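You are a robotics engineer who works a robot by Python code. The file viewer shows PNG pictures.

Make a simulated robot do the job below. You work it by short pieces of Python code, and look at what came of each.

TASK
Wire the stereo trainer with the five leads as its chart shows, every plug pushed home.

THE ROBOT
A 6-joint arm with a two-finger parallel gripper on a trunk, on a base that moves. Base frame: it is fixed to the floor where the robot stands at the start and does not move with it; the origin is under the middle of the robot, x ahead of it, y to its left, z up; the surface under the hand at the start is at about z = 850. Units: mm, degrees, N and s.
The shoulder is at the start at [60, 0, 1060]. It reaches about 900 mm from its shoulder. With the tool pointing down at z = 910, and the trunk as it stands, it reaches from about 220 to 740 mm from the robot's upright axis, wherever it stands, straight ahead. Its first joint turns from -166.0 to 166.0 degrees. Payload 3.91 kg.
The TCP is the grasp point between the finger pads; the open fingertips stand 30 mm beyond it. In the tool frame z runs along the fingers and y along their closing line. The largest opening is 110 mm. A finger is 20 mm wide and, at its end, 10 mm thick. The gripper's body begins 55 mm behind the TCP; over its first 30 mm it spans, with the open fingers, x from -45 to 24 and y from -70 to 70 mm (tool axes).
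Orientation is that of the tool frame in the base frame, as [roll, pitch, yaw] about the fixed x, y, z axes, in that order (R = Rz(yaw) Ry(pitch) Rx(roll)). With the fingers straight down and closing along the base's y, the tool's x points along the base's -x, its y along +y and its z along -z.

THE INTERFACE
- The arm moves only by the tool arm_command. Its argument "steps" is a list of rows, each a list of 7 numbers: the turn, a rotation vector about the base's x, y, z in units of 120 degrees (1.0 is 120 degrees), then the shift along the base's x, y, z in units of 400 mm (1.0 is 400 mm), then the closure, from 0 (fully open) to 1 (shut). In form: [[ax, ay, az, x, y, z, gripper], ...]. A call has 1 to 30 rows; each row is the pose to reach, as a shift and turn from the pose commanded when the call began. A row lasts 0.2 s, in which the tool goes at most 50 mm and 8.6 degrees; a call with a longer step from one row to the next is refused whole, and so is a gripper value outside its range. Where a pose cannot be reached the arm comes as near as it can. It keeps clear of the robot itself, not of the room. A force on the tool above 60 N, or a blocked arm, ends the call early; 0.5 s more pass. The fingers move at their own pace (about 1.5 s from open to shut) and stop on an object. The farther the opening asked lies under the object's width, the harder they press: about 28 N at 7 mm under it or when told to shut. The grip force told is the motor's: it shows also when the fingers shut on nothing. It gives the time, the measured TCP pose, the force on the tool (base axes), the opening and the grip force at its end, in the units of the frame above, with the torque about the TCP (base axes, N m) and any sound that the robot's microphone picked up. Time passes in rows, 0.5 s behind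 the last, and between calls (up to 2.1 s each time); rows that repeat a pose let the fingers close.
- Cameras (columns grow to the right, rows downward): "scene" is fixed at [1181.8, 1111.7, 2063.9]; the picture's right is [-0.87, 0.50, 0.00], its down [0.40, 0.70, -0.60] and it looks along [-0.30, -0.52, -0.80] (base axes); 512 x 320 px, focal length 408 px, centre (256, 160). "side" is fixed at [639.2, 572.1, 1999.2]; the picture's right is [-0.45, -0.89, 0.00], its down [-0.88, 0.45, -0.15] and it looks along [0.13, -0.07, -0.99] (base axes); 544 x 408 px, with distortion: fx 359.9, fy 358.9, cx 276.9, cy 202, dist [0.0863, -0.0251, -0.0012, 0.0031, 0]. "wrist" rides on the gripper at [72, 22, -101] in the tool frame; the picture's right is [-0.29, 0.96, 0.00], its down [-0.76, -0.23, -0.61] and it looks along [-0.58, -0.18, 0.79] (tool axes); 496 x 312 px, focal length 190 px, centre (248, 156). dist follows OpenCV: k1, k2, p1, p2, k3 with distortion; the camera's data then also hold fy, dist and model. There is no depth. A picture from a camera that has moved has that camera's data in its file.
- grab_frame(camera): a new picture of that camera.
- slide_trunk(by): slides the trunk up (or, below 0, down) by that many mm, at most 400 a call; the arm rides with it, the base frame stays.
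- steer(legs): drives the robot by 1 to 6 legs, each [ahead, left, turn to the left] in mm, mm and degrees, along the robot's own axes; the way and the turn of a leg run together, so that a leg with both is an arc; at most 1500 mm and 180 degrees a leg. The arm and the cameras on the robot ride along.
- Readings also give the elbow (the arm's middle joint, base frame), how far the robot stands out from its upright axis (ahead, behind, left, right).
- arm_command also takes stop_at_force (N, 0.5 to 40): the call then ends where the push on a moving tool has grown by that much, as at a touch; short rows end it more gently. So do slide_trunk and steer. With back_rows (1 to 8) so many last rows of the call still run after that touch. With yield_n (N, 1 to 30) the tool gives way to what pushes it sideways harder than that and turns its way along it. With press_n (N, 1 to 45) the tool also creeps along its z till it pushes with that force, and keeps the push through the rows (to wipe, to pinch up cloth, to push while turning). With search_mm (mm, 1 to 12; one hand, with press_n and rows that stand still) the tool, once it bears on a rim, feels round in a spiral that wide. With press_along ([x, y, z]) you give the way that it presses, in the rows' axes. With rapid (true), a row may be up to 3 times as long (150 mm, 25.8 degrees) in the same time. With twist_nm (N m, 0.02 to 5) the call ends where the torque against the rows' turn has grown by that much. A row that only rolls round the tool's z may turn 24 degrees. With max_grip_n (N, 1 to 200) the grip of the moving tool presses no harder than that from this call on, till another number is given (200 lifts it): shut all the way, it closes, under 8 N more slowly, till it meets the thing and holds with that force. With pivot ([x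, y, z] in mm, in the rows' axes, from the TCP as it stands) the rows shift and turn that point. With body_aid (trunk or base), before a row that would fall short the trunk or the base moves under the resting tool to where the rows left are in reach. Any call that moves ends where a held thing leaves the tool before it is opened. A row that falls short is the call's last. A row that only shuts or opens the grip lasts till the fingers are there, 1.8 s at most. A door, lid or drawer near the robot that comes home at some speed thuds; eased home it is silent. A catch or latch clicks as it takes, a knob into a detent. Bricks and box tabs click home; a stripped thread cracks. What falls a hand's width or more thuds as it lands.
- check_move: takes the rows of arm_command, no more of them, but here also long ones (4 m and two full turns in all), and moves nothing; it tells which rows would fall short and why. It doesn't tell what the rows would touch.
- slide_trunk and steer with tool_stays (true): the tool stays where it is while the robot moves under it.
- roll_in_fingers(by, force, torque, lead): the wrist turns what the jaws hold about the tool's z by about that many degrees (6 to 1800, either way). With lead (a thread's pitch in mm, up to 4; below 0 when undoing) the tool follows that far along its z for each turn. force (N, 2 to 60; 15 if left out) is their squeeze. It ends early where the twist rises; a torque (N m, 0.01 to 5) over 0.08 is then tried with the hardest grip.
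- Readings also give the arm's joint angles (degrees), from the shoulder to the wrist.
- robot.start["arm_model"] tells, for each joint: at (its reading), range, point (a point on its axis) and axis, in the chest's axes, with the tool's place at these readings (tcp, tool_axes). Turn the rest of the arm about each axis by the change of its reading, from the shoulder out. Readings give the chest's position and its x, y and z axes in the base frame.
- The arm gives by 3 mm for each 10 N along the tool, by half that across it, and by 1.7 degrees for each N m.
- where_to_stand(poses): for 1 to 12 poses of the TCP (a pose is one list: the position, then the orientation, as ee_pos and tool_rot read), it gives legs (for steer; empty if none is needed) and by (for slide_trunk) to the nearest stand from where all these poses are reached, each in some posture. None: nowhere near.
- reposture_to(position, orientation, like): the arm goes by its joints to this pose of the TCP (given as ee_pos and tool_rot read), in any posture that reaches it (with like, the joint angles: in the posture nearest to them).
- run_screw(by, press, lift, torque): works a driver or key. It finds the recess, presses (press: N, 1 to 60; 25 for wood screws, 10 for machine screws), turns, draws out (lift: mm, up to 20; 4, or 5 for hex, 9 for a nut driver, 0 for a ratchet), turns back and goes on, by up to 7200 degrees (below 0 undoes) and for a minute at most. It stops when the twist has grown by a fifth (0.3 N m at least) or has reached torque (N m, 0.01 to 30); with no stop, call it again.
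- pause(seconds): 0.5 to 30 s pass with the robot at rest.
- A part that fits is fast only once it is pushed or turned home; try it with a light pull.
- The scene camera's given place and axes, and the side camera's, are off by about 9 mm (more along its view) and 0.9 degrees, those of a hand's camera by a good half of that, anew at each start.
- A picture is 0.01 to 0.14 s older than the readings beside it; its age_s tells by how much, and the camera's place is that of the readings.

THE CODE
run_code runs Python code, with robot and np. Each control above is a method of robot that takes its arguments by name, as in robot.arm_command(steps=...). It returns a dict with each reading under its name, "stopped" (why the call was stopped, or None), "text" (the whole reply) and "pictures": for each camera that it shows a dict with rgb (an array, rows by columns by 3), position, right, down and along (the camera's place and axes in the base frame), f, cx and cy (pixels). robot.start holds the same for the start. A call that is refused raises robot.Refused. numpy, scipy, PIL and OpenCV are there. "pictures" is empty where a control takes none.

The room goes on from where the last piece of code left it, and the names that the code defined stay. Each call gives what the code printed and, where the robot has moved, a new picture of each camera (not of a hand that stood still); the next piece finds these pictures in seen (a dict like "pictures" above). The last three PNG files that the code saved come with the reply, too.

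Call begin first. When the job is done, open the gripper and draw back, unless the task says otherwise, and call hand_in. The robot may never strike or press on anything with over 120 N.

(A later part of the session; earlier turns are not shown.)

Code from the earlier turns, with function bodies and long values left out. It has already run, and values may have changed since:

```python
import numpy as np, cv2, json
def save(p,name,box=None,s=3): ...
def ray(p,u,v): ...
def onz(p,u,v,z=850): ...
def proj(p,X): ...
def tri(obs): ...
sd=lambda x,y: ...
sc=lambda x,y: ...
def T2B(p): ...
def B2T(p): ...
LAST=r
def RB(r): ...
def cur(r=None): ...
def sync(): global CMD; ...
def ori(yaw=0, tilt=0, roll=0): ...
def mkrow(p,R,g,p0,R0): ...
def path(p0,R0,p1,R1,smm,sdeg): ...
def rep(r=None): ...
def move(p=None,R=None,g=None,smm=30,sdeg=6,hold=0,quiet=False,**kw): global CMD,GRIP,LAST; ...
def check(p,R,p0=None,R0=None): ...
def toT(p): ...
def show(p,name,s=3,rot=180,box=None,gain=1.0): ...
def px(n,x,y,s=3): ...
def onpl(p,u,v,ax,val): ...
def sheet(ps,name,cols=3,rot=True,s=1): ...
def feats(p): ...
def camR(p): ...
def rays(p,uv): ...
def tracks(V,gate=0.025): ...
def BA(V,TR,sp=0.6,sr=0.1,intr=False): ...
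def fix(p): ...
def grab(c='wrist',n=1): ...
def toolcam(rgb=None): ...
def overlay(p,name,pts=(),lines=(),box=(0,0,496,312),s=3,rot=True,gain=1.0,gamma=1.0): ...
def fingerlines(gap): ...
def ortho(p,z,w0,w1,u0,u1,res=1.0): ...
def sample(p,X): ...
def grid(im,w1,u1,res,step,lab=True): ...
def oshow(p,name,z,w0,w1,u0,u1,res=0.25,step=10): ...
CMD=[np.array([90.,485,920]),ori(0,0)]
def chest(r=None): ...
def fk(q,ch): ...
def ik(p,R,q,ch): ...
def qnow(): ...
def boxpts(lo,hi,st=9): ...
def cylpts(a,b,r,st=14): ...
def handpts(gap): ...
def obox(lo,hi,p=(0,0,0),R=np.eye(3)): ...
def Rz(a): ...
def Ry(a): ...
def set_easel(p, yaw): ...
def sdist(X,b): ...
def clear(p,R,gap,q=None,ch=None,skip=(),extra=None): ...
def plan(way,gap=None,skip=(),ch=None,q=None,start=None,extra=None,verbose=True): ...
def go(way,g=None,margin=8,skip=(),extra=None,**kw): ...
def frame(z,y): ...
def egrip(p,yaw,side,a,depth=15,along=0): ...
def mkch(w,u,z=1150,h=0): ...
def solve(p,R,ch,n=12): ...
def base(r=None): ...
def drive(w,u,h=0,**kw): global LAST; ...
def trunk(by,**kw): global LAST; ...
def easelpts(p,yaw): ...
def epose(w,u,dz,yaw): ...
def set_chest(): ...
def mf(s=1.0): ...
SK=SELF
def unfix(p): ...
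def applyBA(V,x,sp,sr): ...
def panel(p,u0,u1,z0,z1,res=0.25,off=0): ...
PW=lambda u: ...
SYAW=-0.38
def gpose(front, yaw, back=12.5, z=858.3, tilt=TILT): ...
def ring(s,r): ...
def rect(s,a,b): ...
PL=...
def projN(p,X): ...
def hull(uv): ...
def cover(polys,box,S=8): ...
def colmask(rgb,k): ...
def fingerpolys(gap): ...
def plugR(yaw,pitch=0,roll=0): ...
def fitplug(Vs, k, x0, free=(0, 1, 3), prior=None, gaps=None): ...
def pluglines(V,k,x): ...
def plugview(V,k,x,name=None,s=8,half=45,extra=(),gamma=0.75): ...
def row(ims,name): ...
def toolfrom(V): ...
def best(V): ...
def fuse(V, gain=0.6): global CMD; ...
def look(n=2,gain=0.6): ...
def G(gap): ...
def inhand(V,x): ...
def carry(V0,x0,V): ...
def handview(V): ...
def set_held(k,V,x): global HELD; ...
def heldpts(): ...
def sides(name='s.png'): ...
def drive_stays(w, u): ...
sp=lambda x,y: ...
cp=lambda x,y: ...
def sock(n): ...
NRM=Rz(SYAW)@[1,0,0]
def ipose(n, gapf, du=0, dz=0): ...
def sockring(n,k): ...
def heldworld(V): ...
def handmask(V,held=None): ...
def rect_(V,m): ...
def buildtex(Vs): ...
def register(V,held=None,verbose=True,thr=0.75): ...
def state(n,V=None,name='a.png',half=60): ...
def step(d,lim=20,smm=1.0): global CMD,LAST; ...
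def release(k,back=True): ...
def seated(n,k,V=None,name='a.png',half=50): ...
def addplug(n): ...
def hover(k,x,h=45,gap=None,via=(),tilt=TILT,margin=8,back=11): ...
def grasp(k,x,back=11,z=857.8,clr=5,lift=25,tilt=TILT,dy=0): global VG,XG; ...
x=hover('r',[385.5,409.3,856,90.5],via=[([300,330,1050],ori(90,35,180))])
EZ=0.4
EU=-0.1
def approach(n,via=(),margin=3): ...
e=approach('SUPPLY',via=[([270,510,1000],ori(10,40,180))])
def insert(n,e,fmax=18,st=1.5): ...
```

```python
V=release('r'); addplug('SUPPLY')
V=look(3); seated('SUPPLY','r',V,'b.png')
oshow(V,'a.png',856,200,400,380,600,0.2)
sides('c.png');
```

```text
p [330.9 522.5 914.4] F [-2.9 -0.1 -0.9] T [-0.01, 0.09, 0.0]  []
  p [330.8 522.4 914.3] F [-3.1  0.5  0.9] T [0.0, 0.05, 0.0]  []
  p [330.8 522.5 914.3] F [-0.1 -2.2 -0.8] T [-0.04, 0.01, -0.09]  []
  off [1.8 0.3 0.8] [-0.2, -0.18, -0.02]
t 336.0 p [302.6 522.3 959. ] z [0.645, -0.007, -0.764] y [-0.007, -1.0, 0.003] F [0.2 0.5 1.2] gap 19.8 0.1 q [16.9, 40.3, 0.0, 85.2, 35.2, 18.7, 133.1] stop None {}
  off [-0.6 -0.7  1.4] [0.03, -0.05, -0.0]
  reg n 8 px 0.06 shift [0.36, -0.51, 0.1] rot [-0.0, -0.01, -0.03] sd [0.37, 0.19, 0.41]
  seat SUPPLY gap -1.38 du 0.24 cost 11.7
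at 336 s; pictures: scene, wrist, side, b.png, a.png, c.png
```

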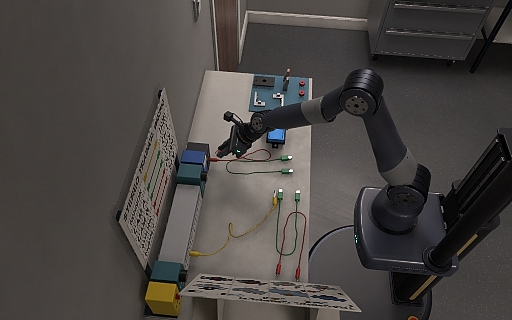

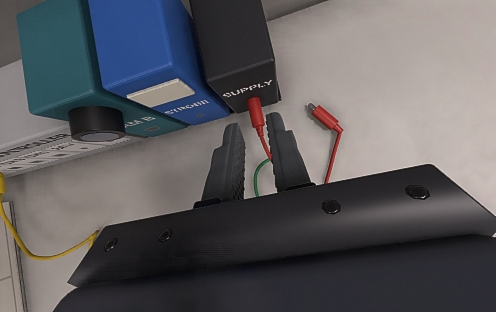

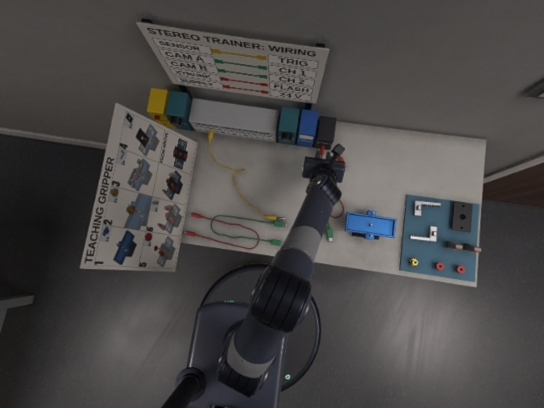

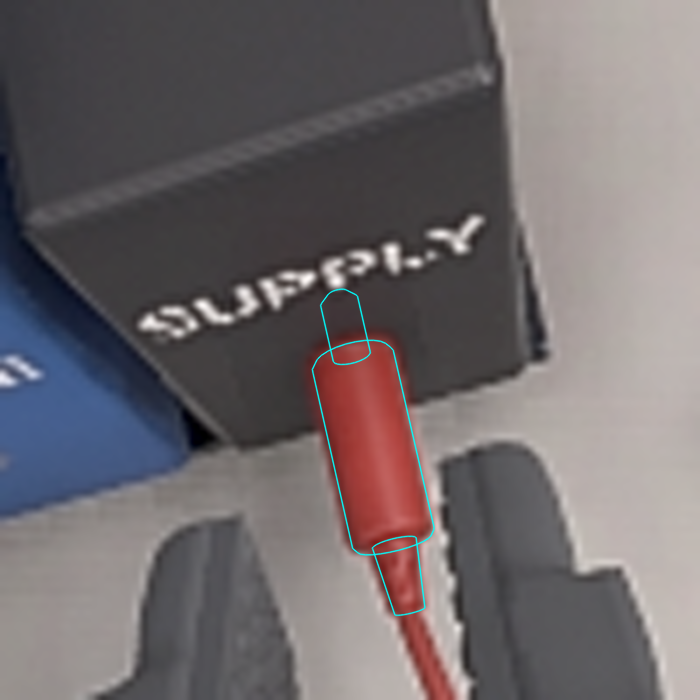

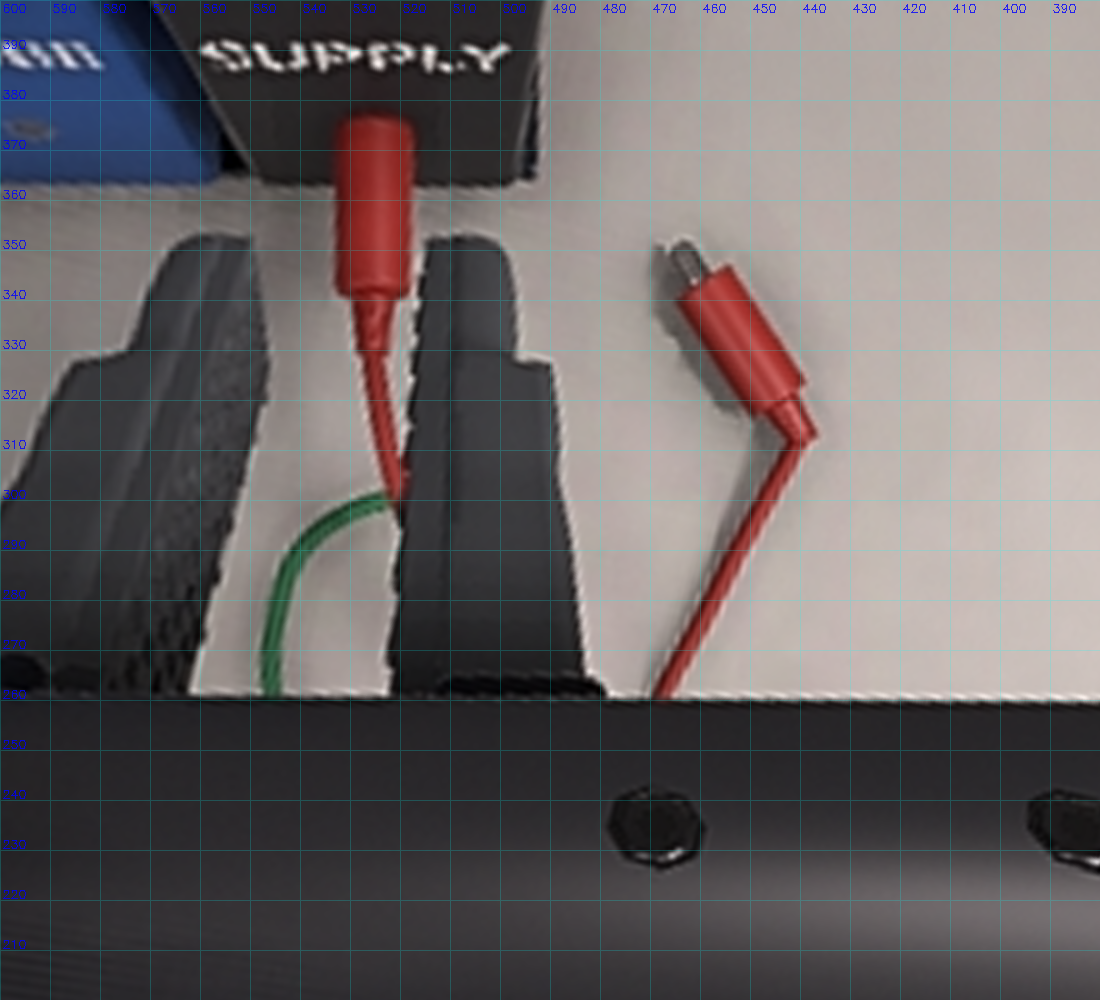

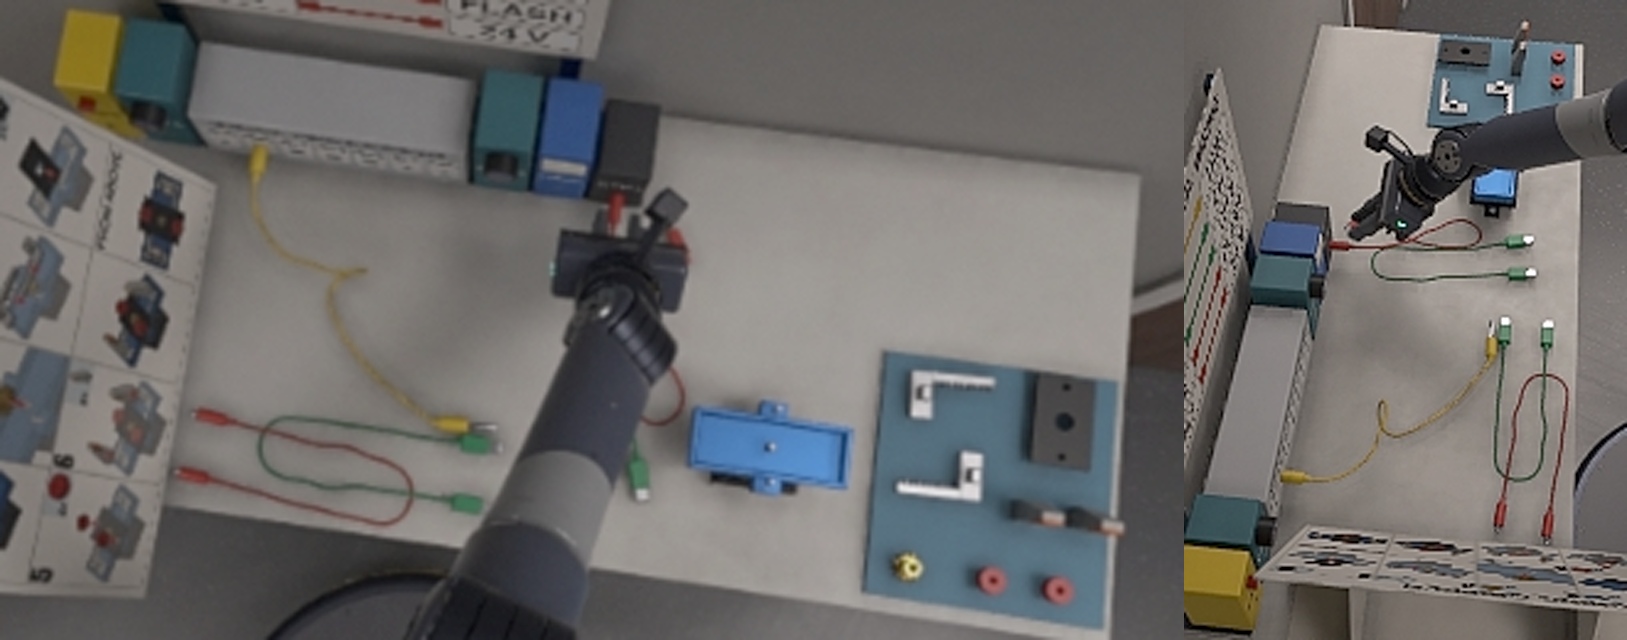

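```python
x,c=fitplug([V],'r',[343,459,856,33]); print(x,c)
x=hover('r',x,via=[(CMD[0]+[-15,-30,25],ori(15,40,180))])
```

```text
[343.3 459.5 856.   33.1   0.    0. ] 3.3621273040771484
plan: clear [('body', 'housing', 29), ('fingers', 'supply', 33), ('fingers', 'pSUPPLY', 34)] limit 47 err 0.0 q [30.6 55.6 62.3 46.7 52.6 89.5]
t 338.6 p [316.2 444.3 925.9] z [0.539, 0.352, -0.765] y [0.546, -0.838, -0.001] F [ 0.5 -0.3 -0.6] gap 30.5 0.0 q [30.7, 55.5, 0.0, 62.9, 46.9, 52.4, 89.2] stop None {'mean force': [0.27, -0.3, 0.28]}
  off [-1.1  0.2  0. ] [0.08, 0.04, 0.0]
  plug [343.1 460.4 856.   33.4   0.    0. ] 2.7
at 339 s; pictures: scene, wrist, side, a.png
```

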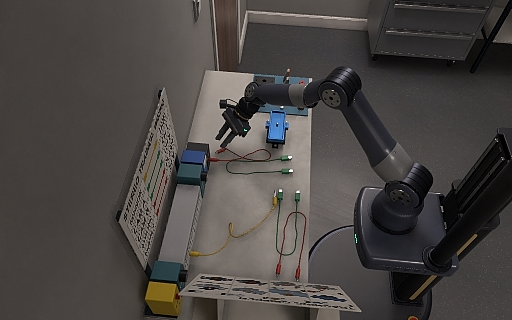

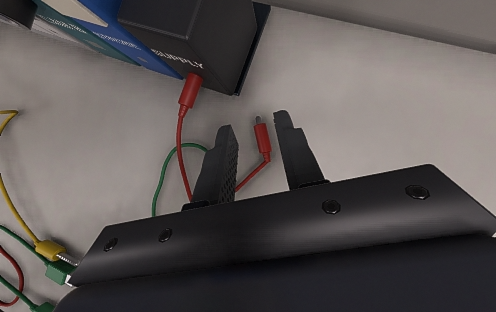

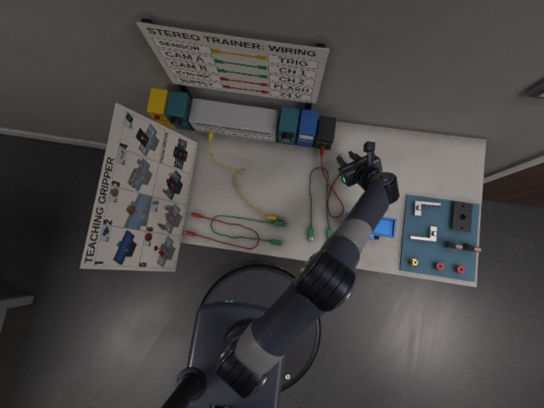

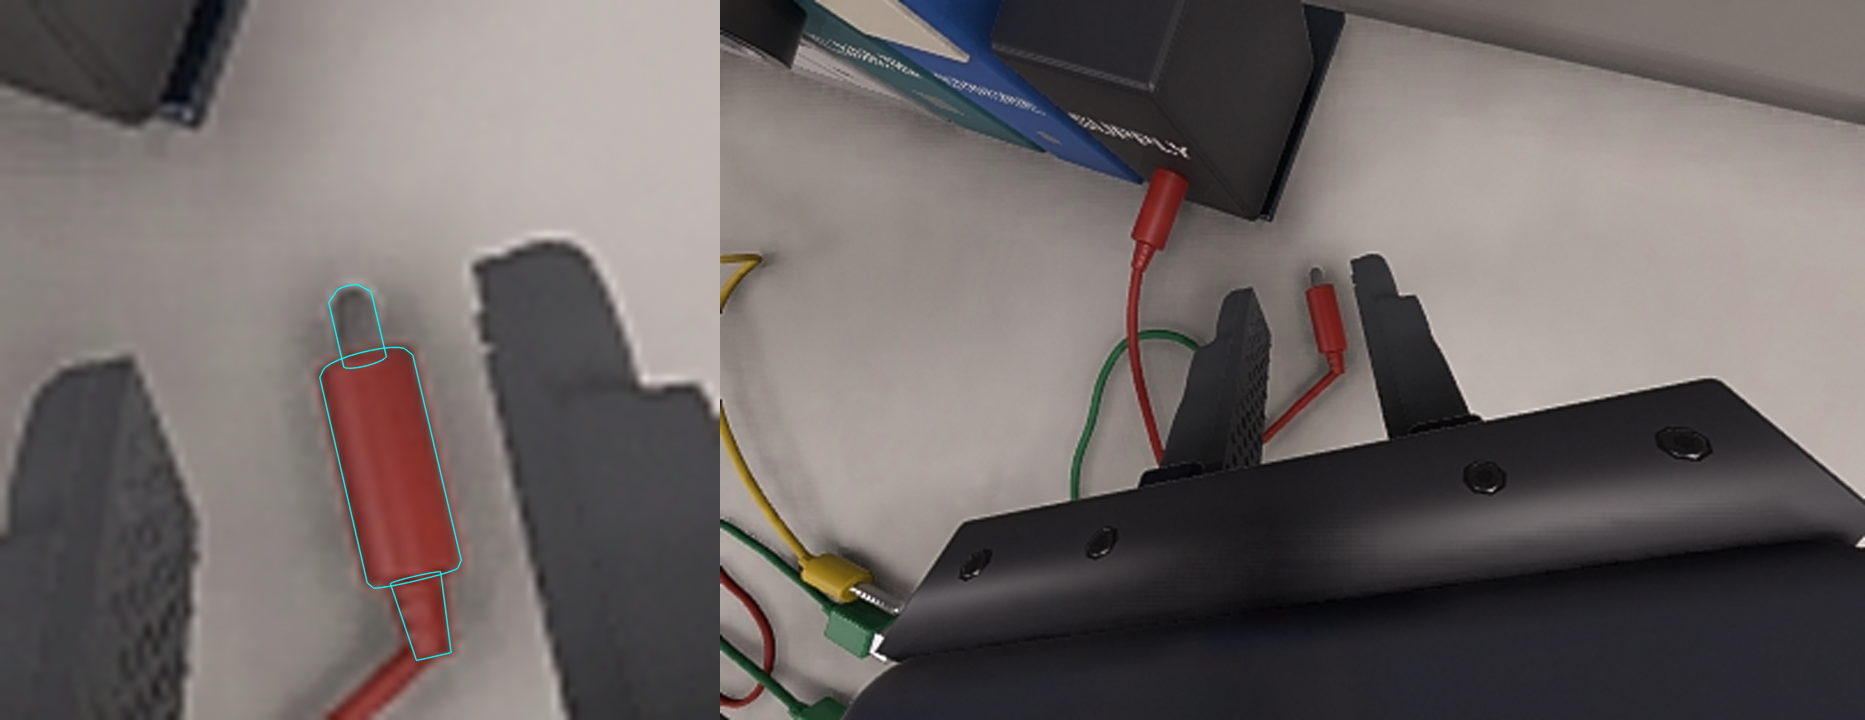

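```python
assert np.hypot(x[0]-343,x[1]-459)<4 and abs(x[3]-33)<8
grasp('r',x,back=10.5,z=857.9)
```

```text
plan: clear [('body', 'housing', 15), ('fingers', 'table', 20), ('fingers', 'pSUPPLY', 34)] limit 60 err 0.2 q [30.5 58.1 62.8 48.4 50.8 86.6]
t 339.6 p [316.8 445.  898.6] z [0.533, 0.357, -0.767] y [0.554, -0.833, -0.003] F [ 0.2 -0.5  0.2] gap 21.5 0.1 q [30.6, 58.3, 0.0, 62.8, 48.4, 50.9, 86.3] stop None {'mean force': [-0.14, -0.11, -0.03]}
  off [-1.2  0.6 -1.1] [0.12, 0.14, 0.21]
  plug [342.2 460.9 856.   33.3   0.    0. ] 3.0
t 342.3 p [317.9 443.9 880.1] z [0.535, 0.354, -0.767] y [0.547, -0.837, -0.004] F [-0.4  0.9  0.1] gap 17.7 0.0 q [30.6, 60.1, 0.0, 62.7, 49.5, 49.5, 85.1] stop None {'mean force': [0.05, -0.17, 0.05]}
  off [ 0.9 -0.5 -0.4] [0.11, 0.26, -0.15]
t 344.1 p [317.7 443.5 880.5] z [0.535, 0.351, -0.768] y [0.545, -0.839, -0.004] F [0.3 0.5 0.8] gap 11.8 27.9 q [30.6, 60.1, 0.0, 62.7, 49.4, 49.6, 85.2] stop None {'mean force': [0.04, 0.34, 0.7]}
  off [ 0.7 -0.9 -0. ] [0.1, 0.33, -0.26]
  z [880.5 880.9 880.9]
held [ 29.9   0.9 -24.6   0.    0.    0. ] 1.2
t 345.4 p [317.  444.9 904.3] z [0.535, 0.351, -0.768] y [0.545, -0.839, -0.004] F [-0.3  0.1 -0.5] gap 11.8 27.9 q [30.6, 57.6, 0.0, 62.9, 48.0, 51.1, 87.5] stop None {}
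  off [-0.   0.4 -0.8] [0.14, 0.28, -0.24]
at 345 s; pictures: scene, wrist, side, a.png
```

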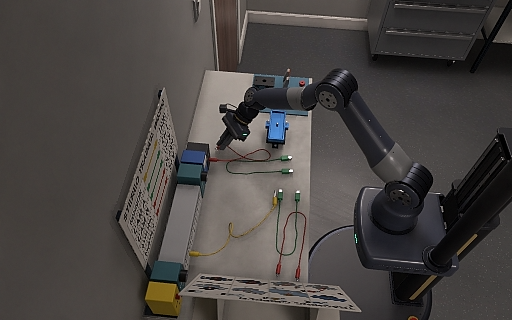

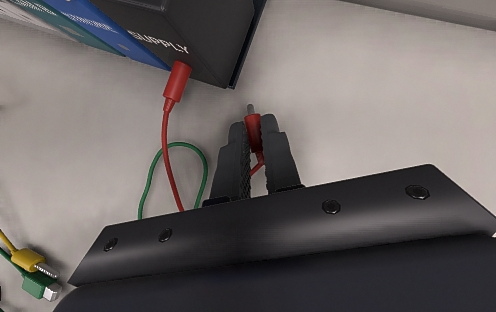

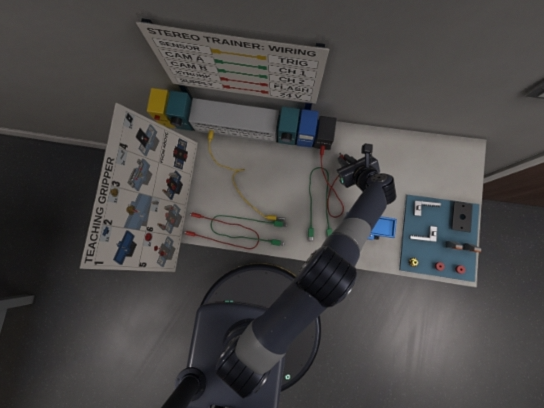

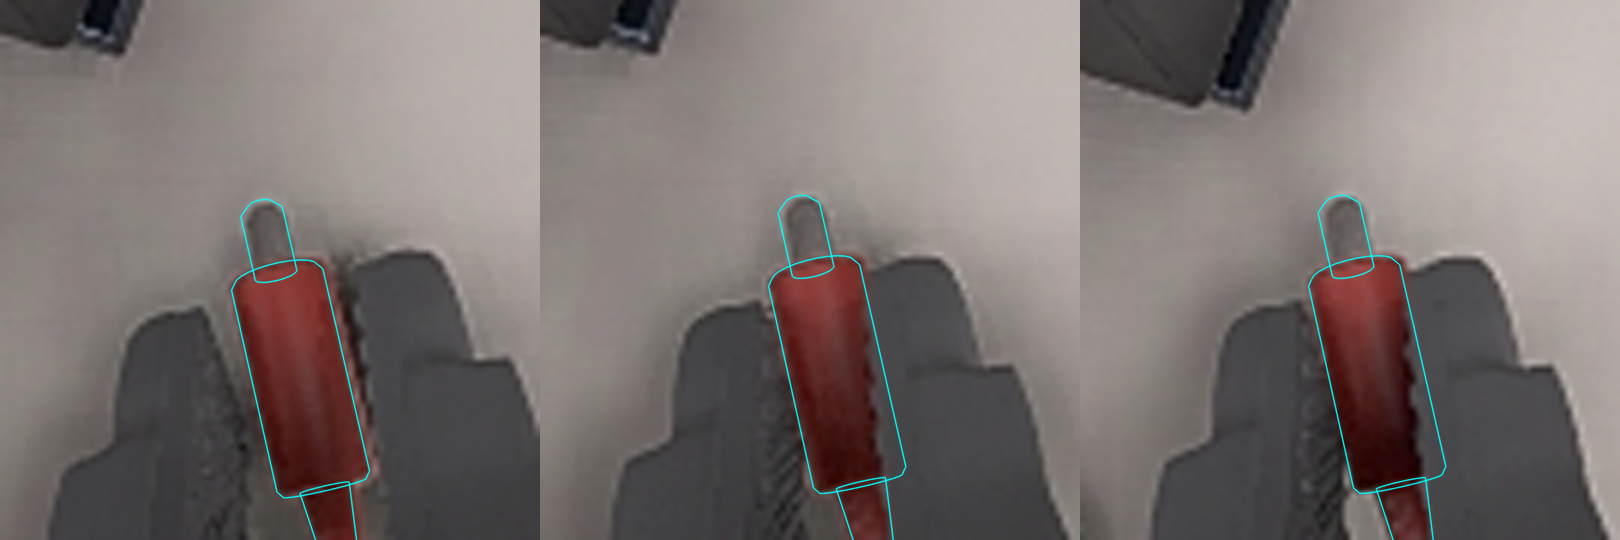

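```python
go([([300,450,1020],ori(33,40,180)),([260,560,1130],ori(25,40,180))],skip=SK,extra=heldpts(),smm=14,sdeg=3.5)
sides('b.png')
drive_stays(-345,870)
e=approach('V24',via=[([250,740,1100],ori(10,40,180))])
sides('c.png');
```

```text
plan: clear [('body', 'housing', 26), ('held', 'supply', 30), ('fingers', 'supply', 39)] limit 52 err 0.3 q [ 20.4  24.3  76.8  34.7  53.9 119.6]
t 350.6 p [ 258.2  559.8 1131. ] z [0.58, 0.271, -0.768] y [0.427, -0.904, 0.004] F [0.2 0.5 0.1] gap 11.8 28.2 q [20.5, 24.4, 0.0, 76.6, 34.5, 54.2, 119.4] stop None {}
drive check 41.24557060195498 0.144060253525217 168.3366230585447 [ 40.3  43.1  48.   37.6  73.8 108.3]
base [-346.3  871.2   -0.4] None
t 355.6 p [ 260.7  563.7 1129.5] z [0.581, 0.271, -0.767] y [0.427, -0.904, 0.004] F [ 0.1  0.4 -0.2] gap 11.8 28.1 q [40.4, 43.0, 0.0, 48.0, 37.5, 73.8, 108.1] stop None {}
plan: clear [('held', 'ctrl', 7), ('fingers', 'ctrl', 20), ('held', 'table', 35)] limit 39 err 0.3 q [ 16.4  47.3  81.6  40.8  16.  127.6]
t 362.6 p [315.4 733.1 914.5] z [0.641, -0.008, -0.767] y [-0.006, -1.0, 0.005] F [-0.  -0.5  0.8] gap 11.8 27.5 q [16.3, 47.2, 0.0, 81.7, 40.2, 15.8, 128.1] stop None {'mean force': [0.51, -0.24, -0.25]}
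  off [-0.2  0.2  0.6] [-0.28, 0.14, 0.02]
  reg n 18 px 0.1 shift [0.67, -0.34, 1.18] rot [-0.01, -0.15, 0.02] sd [0.17, 0.12, 0.11]
  tip-socket [-7.5, 0.73, 0.98] front gap 17.0 ang [0.04, 0.01, -0.29]
  off [0.6 0.6 0.2] [0.16, -0.22, 0.18]
  reg n 17 px 0.09 shift [0.28, -0.61, 1.53] rot [0.05, -0.15, -0.06] sd [0.17, 0.11, 0.11]
  tip-socket [-2.59, 0.39, 0.94] front gap 12.09 ang [0.12, 0.36, 0.21]
at 364 s; pictures: scene, wrist, side, b.png, a.png, c.png
```

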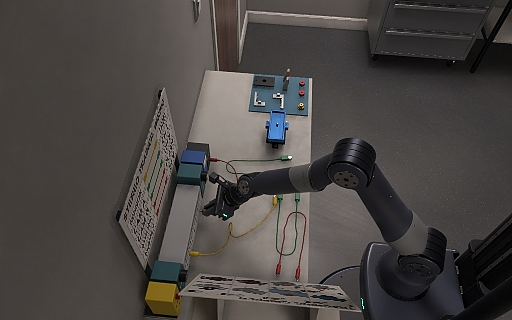

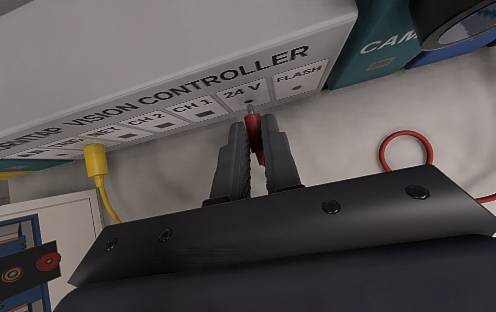

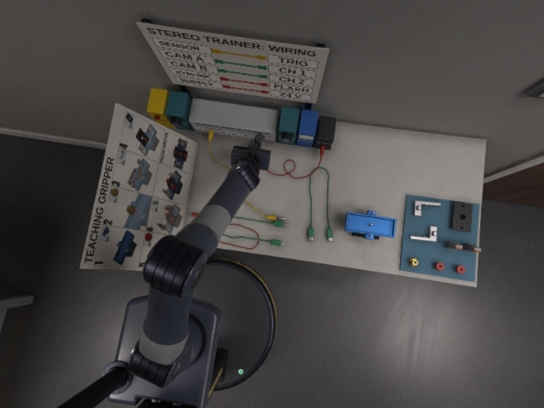

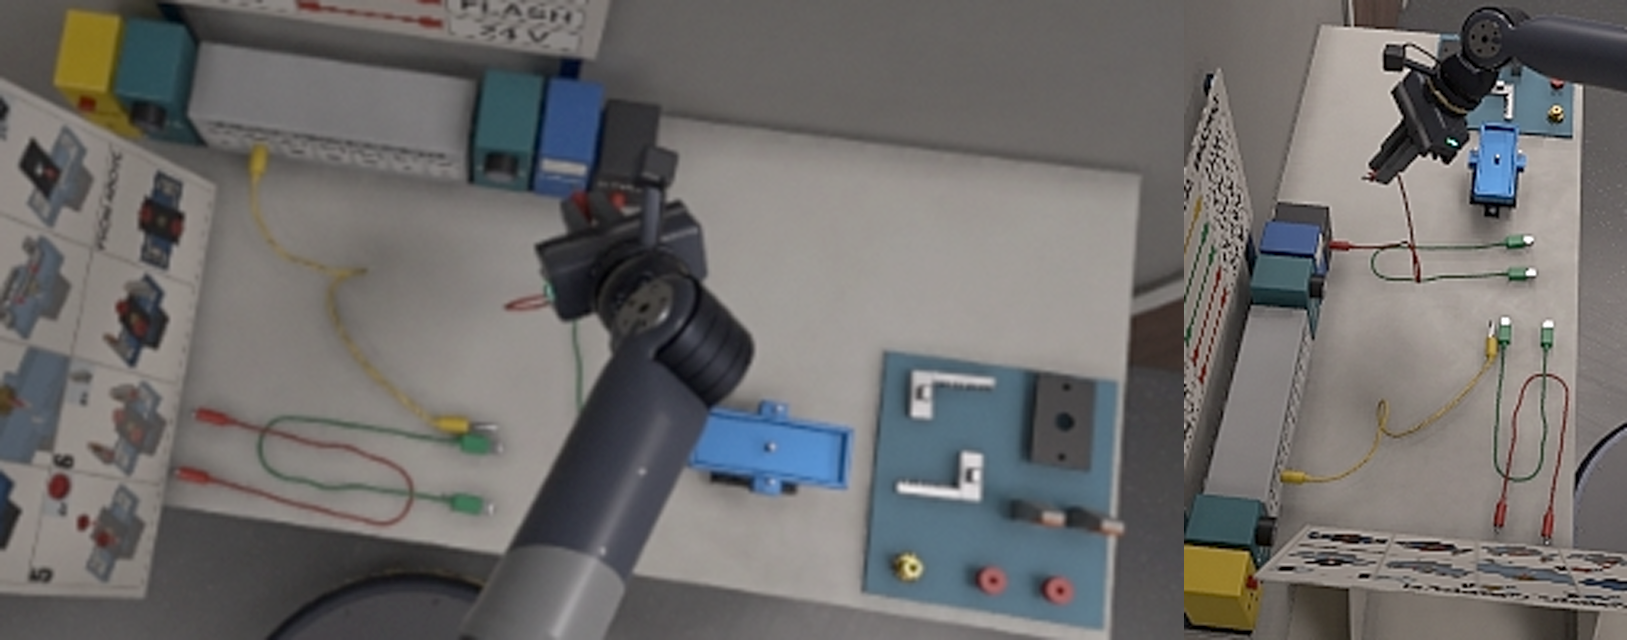

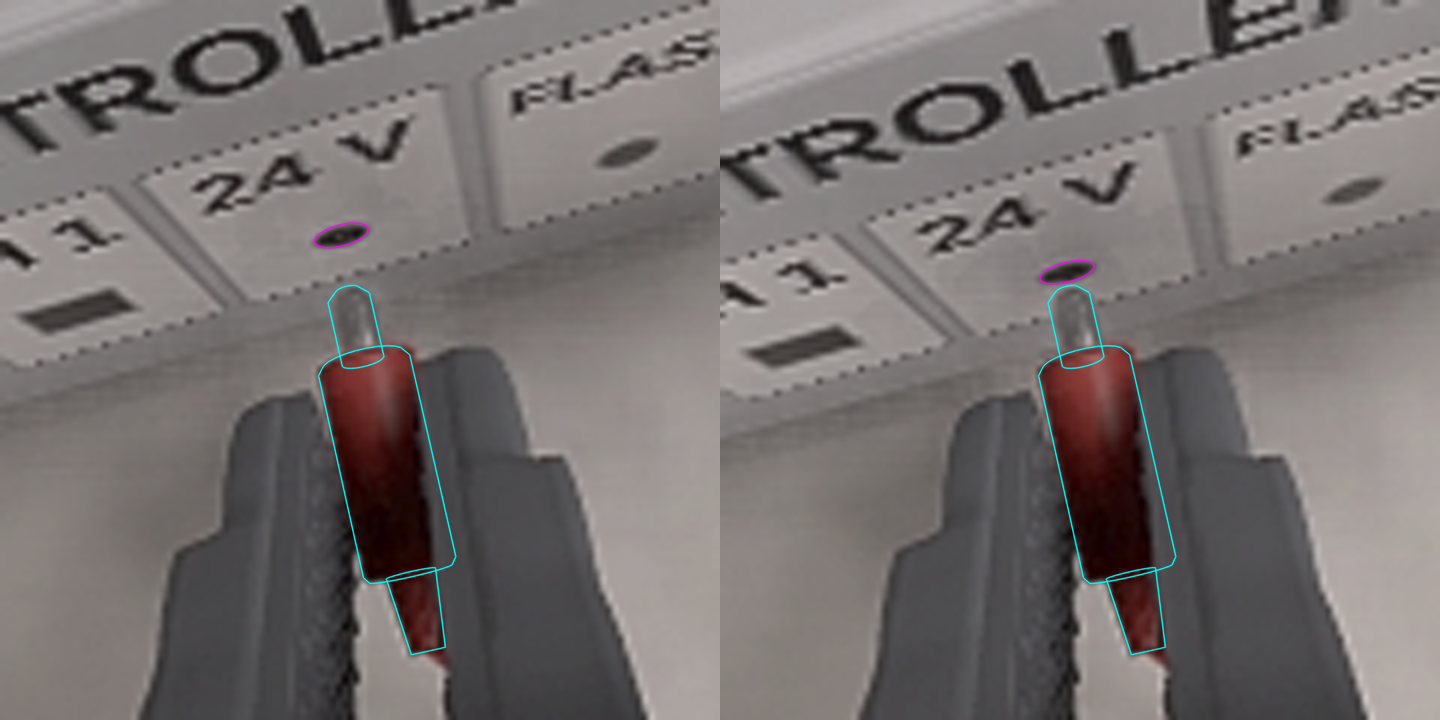

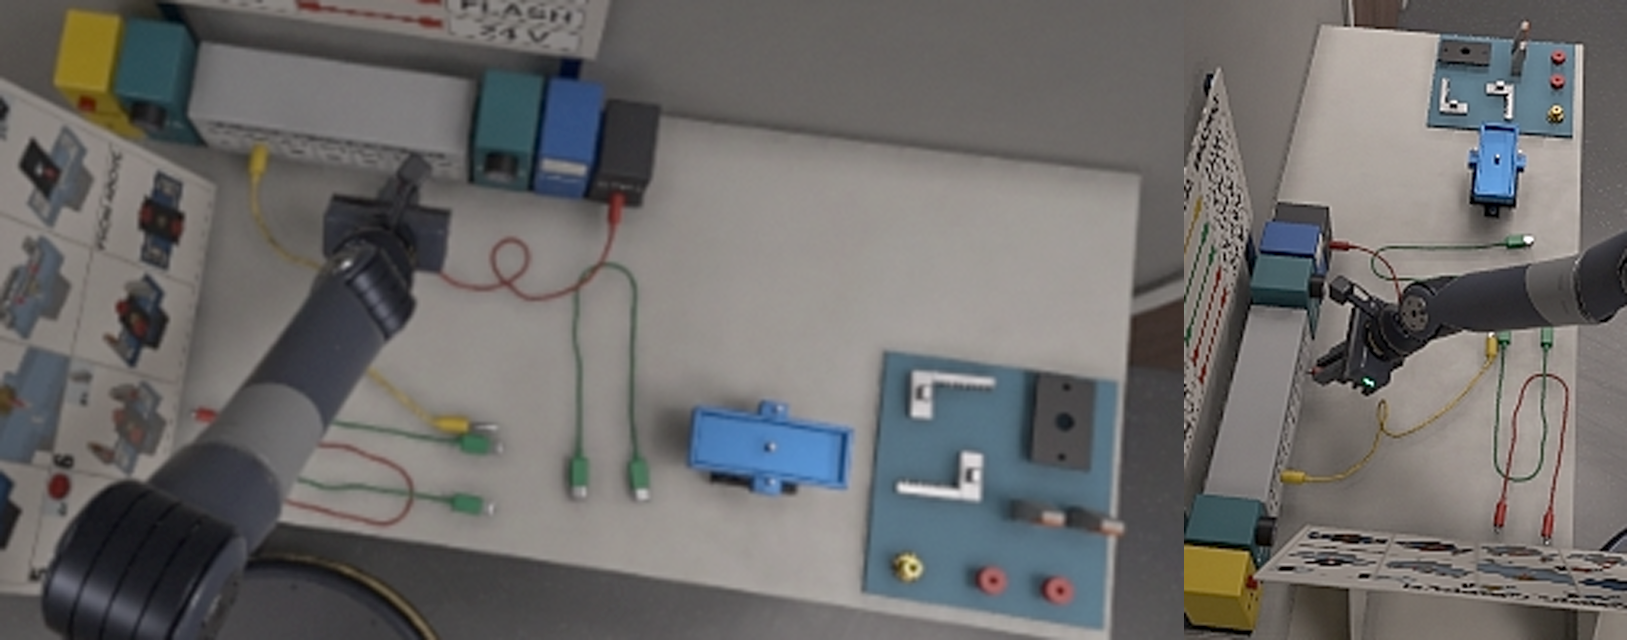

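```python
snap,e2=insert('V24',e)
if snap:
    release('r'); addplug('V24'); seated('V24','r',None,'b.png'); sides('c.png')
```

```text
p [321.7 732.6 913.3] F [ 0.1  0.2 -0.3] T [0.02, 0.03, 0.01]  []
  p [323.9 731.  915.2] F [-0.   0.4  0.2] T [0.02, -0.01, -0.01]  []
  p [324.9 732.3 914.4] F [-1.3  0.1 -0.5] T [0.0, 0.06, -0.05]  []
  p [324.3 733.4 913.1] F [-2.9  0.7 -1.7] T [0.06, 0.11, 0.04]  []
  p [325.  733.3 913.2] F [-4.3  1.6 -1.9] T [0.04, 0.17, 0.07]  []
  p [327.5 732.9 913.5] F [-6.2  1.2  0.2] T [0.01, 0.14, 0.05]  []
  p [328.  732.9 913.6] F [-7.9  1.4  0.4] T [0.01, 0.18, 0.06]  []
  p [328.5 732.8 913.9] F [-9.7  0.8  0.5] T [0.01, 0.23, 0.05]  []
  p [330.9 732.7 913.6] F [-9.4  1.1 -0.9] T [0.01, 0.23, 0.07]  []
  p [332.5 733.1 913.8] F [-8.5 -0.2 -0.3] T [-0.03, 0.21, -0.02]  ['heard: snap']
  p [333.2 732.9 914.1] F [-10.1   1.3  -0.5] T [-0.01, 0.25, -0.02]  []
  p [333.3 732.8 914.2] F [-13.5   1.1  -0.1] T [0.04, 0.29, -0.02]  []
  p [333.3 732.8 914.3] F [-16.    0.4   0.4] T [-0.0, 0.32, 0.0]  []
  p [333.5 732.8 914.4] F [-20.1   0.1   1.3] T [0.01, 0.39, -0.03]  []
  snap True depth 10.8 of 9.5
  off [-7.8  0.1  1.2] [0.37, 0.71, 0.17]
  reg n 14 px 0.12 shift [0.04, -0.94, 1.32] rot [-0.06, -0.13, -0.08] sd [0.17, 0.12, 0.1]
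  tip-socket [9.96, 0.25, 0.26] front gap -0.46 ang [0.1, -0.58, 0.3]
  p [333.2 732.9 914.1] F [-7.1 -0.2 -0.9] T [0.01, 0.2, -0.04]  []
  p [333.2 732.9 914. ] F [-0.4 -0.  -0.6] T [0.0, 0.06, -0.01]  []
  off [1.3 0.1 1.2] [0.14, 0.06, -0.02]
t 387.6 p [304.1 733.5 956.2] z [0.641, -0.002, -0.767] y [-0.006, -1.0, -0.003] F [ 0.2  0.6 -0.1] gap 19.1 0.1 q [16.9, 41.6, 0.0, 82.9, 33.7, 19.9, 135.0] stop None {}
  off [-1.   0.7 -0.3] [0.06, 0.05, 0.04]
  reg n 14 px 0.08 shift [1.02, -0.99, 1.54] rot [-0.03, -0.15, -0.04] sd [0.29, 0.23, 0.24]
  seat V24 gap -0.3 du -0.04 cost 2.2
at 388 s; pictures: scene, wrist, side, a.png, b.png, c.png
```

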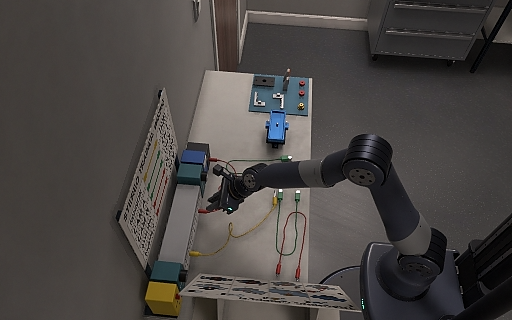

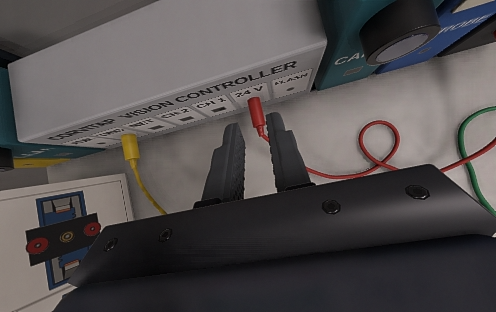

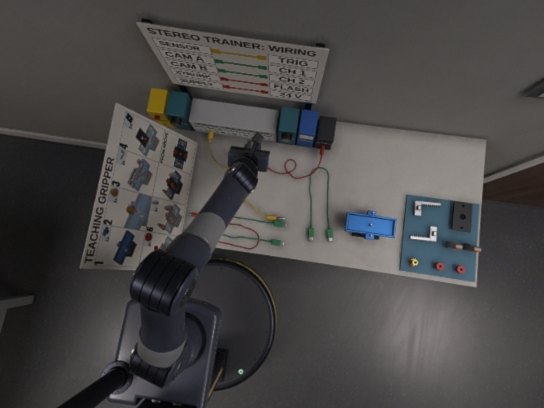

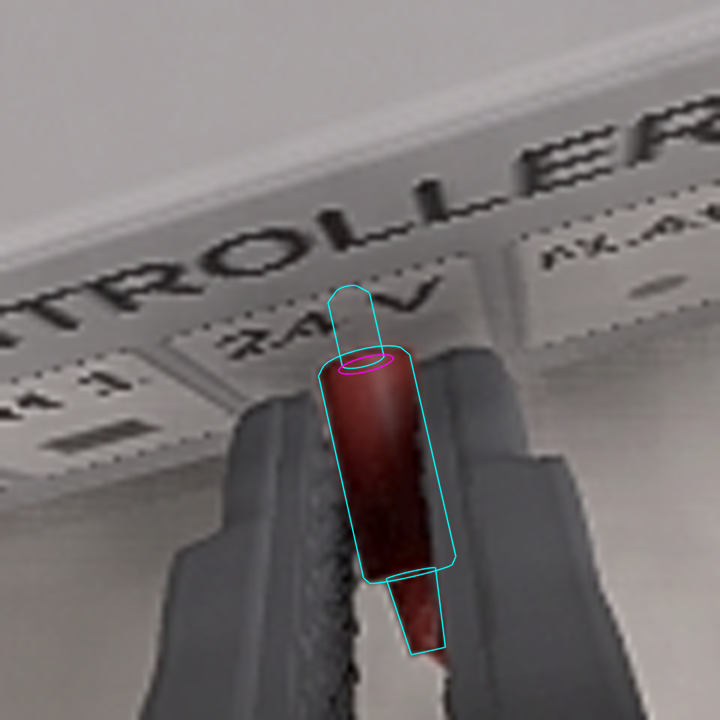

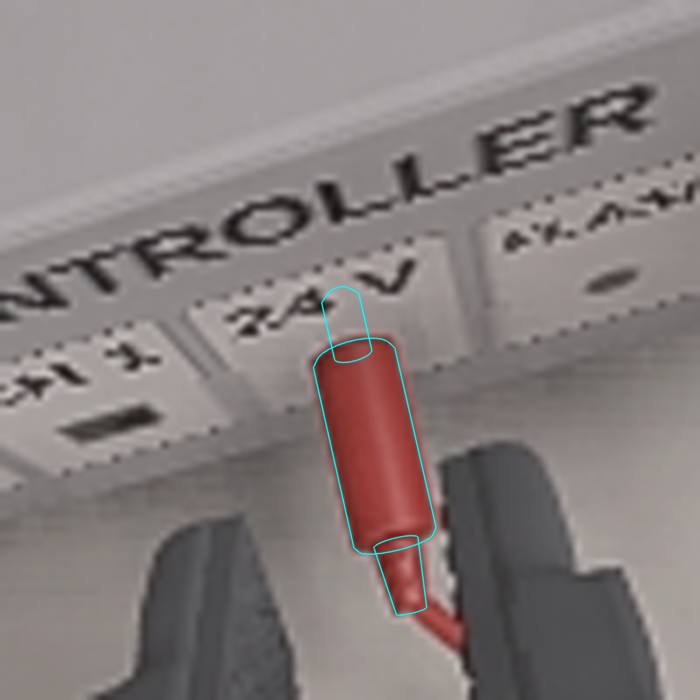

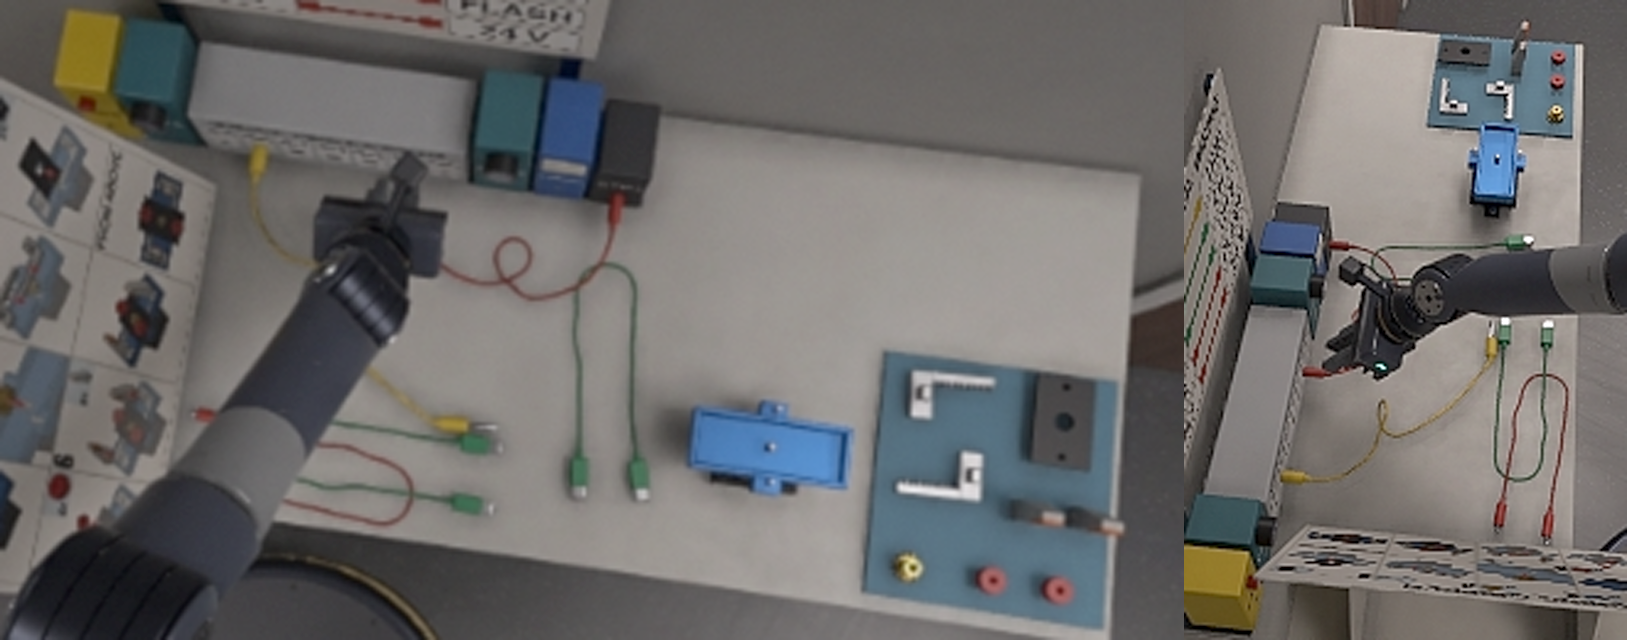

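```python
go([([240,740,1080],ori(30,35,180)),([200,780,1100],ori(90,20,180))],skip=SK)
drive(-340,500); set_chest()
x=hover('g',[72,527,856,180],via=[([130,520,1080],ori(180,20,180))],margin=6)
oshow(look(),'b.png',856,20,200,400,660,0.2)
```

```text
plan: clear [('fingers', 'ctrl', 36), ('fingers', 'pV24', 44), ('fingers', 'strobe', 61)] limit 24 err 0.3 q [18.5 34.5 60.8 18.9 91.3 70.5]
t 392.0 p [ 199.7  780.2 1099.3] z [0.0, 0.347, -0.938] y [1.0, -0.0, 0.0] F [-1.3  0.8 -0.4] gap 19.1 0.2 q [18.7, 34.3, 0.0, 61.4, 19.2, 91.1, 70.2] stop None {}
base [-343.6  503.7   -0.8] None
t 394.4 p [ 204.6  405.6 1097.7] z [0.001, 0.349, -0.937] y [1.0, -0.006, -0.002] F [-0.6  0.5 -0.4] gap 19.1 0.0 q [18.7, 34.4, 0.0, 61.4, 19.3, 91.1, 70.4] stop None {}
plan: clear [('body', 'housing', 18), ('fingers', 'table', 47), ('fingers', 'housing', 49)] limit 15 err 0.3 q [-3.3 48.7 76.   1.8 95.2  2.3]
t 401.5 p [102.1 524.6 929.3] z [-0.643, -0.002, -0.766] y [-0.003, 1.0, -0.0] F [0.1 0.2 0. ] gap 34.2 0.1 q [-3.1, 48.4, 0.0, 76.1, 1.6, 95.4, 2.0] stop None {'mean force': [0.19, -0.04, -0.19]}
  off [-0.  -2.1  3.9] [-0.02, -0.03, 0.18]
  plug [ 72.9 520.5 856.  186.    0.    0. ] 5.7
  off [-0.  -0.8  1.6] [-0.01, -0.01, 0.07]
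at 401 s; pictures: scene, wrist, side, a.png, b.png
```

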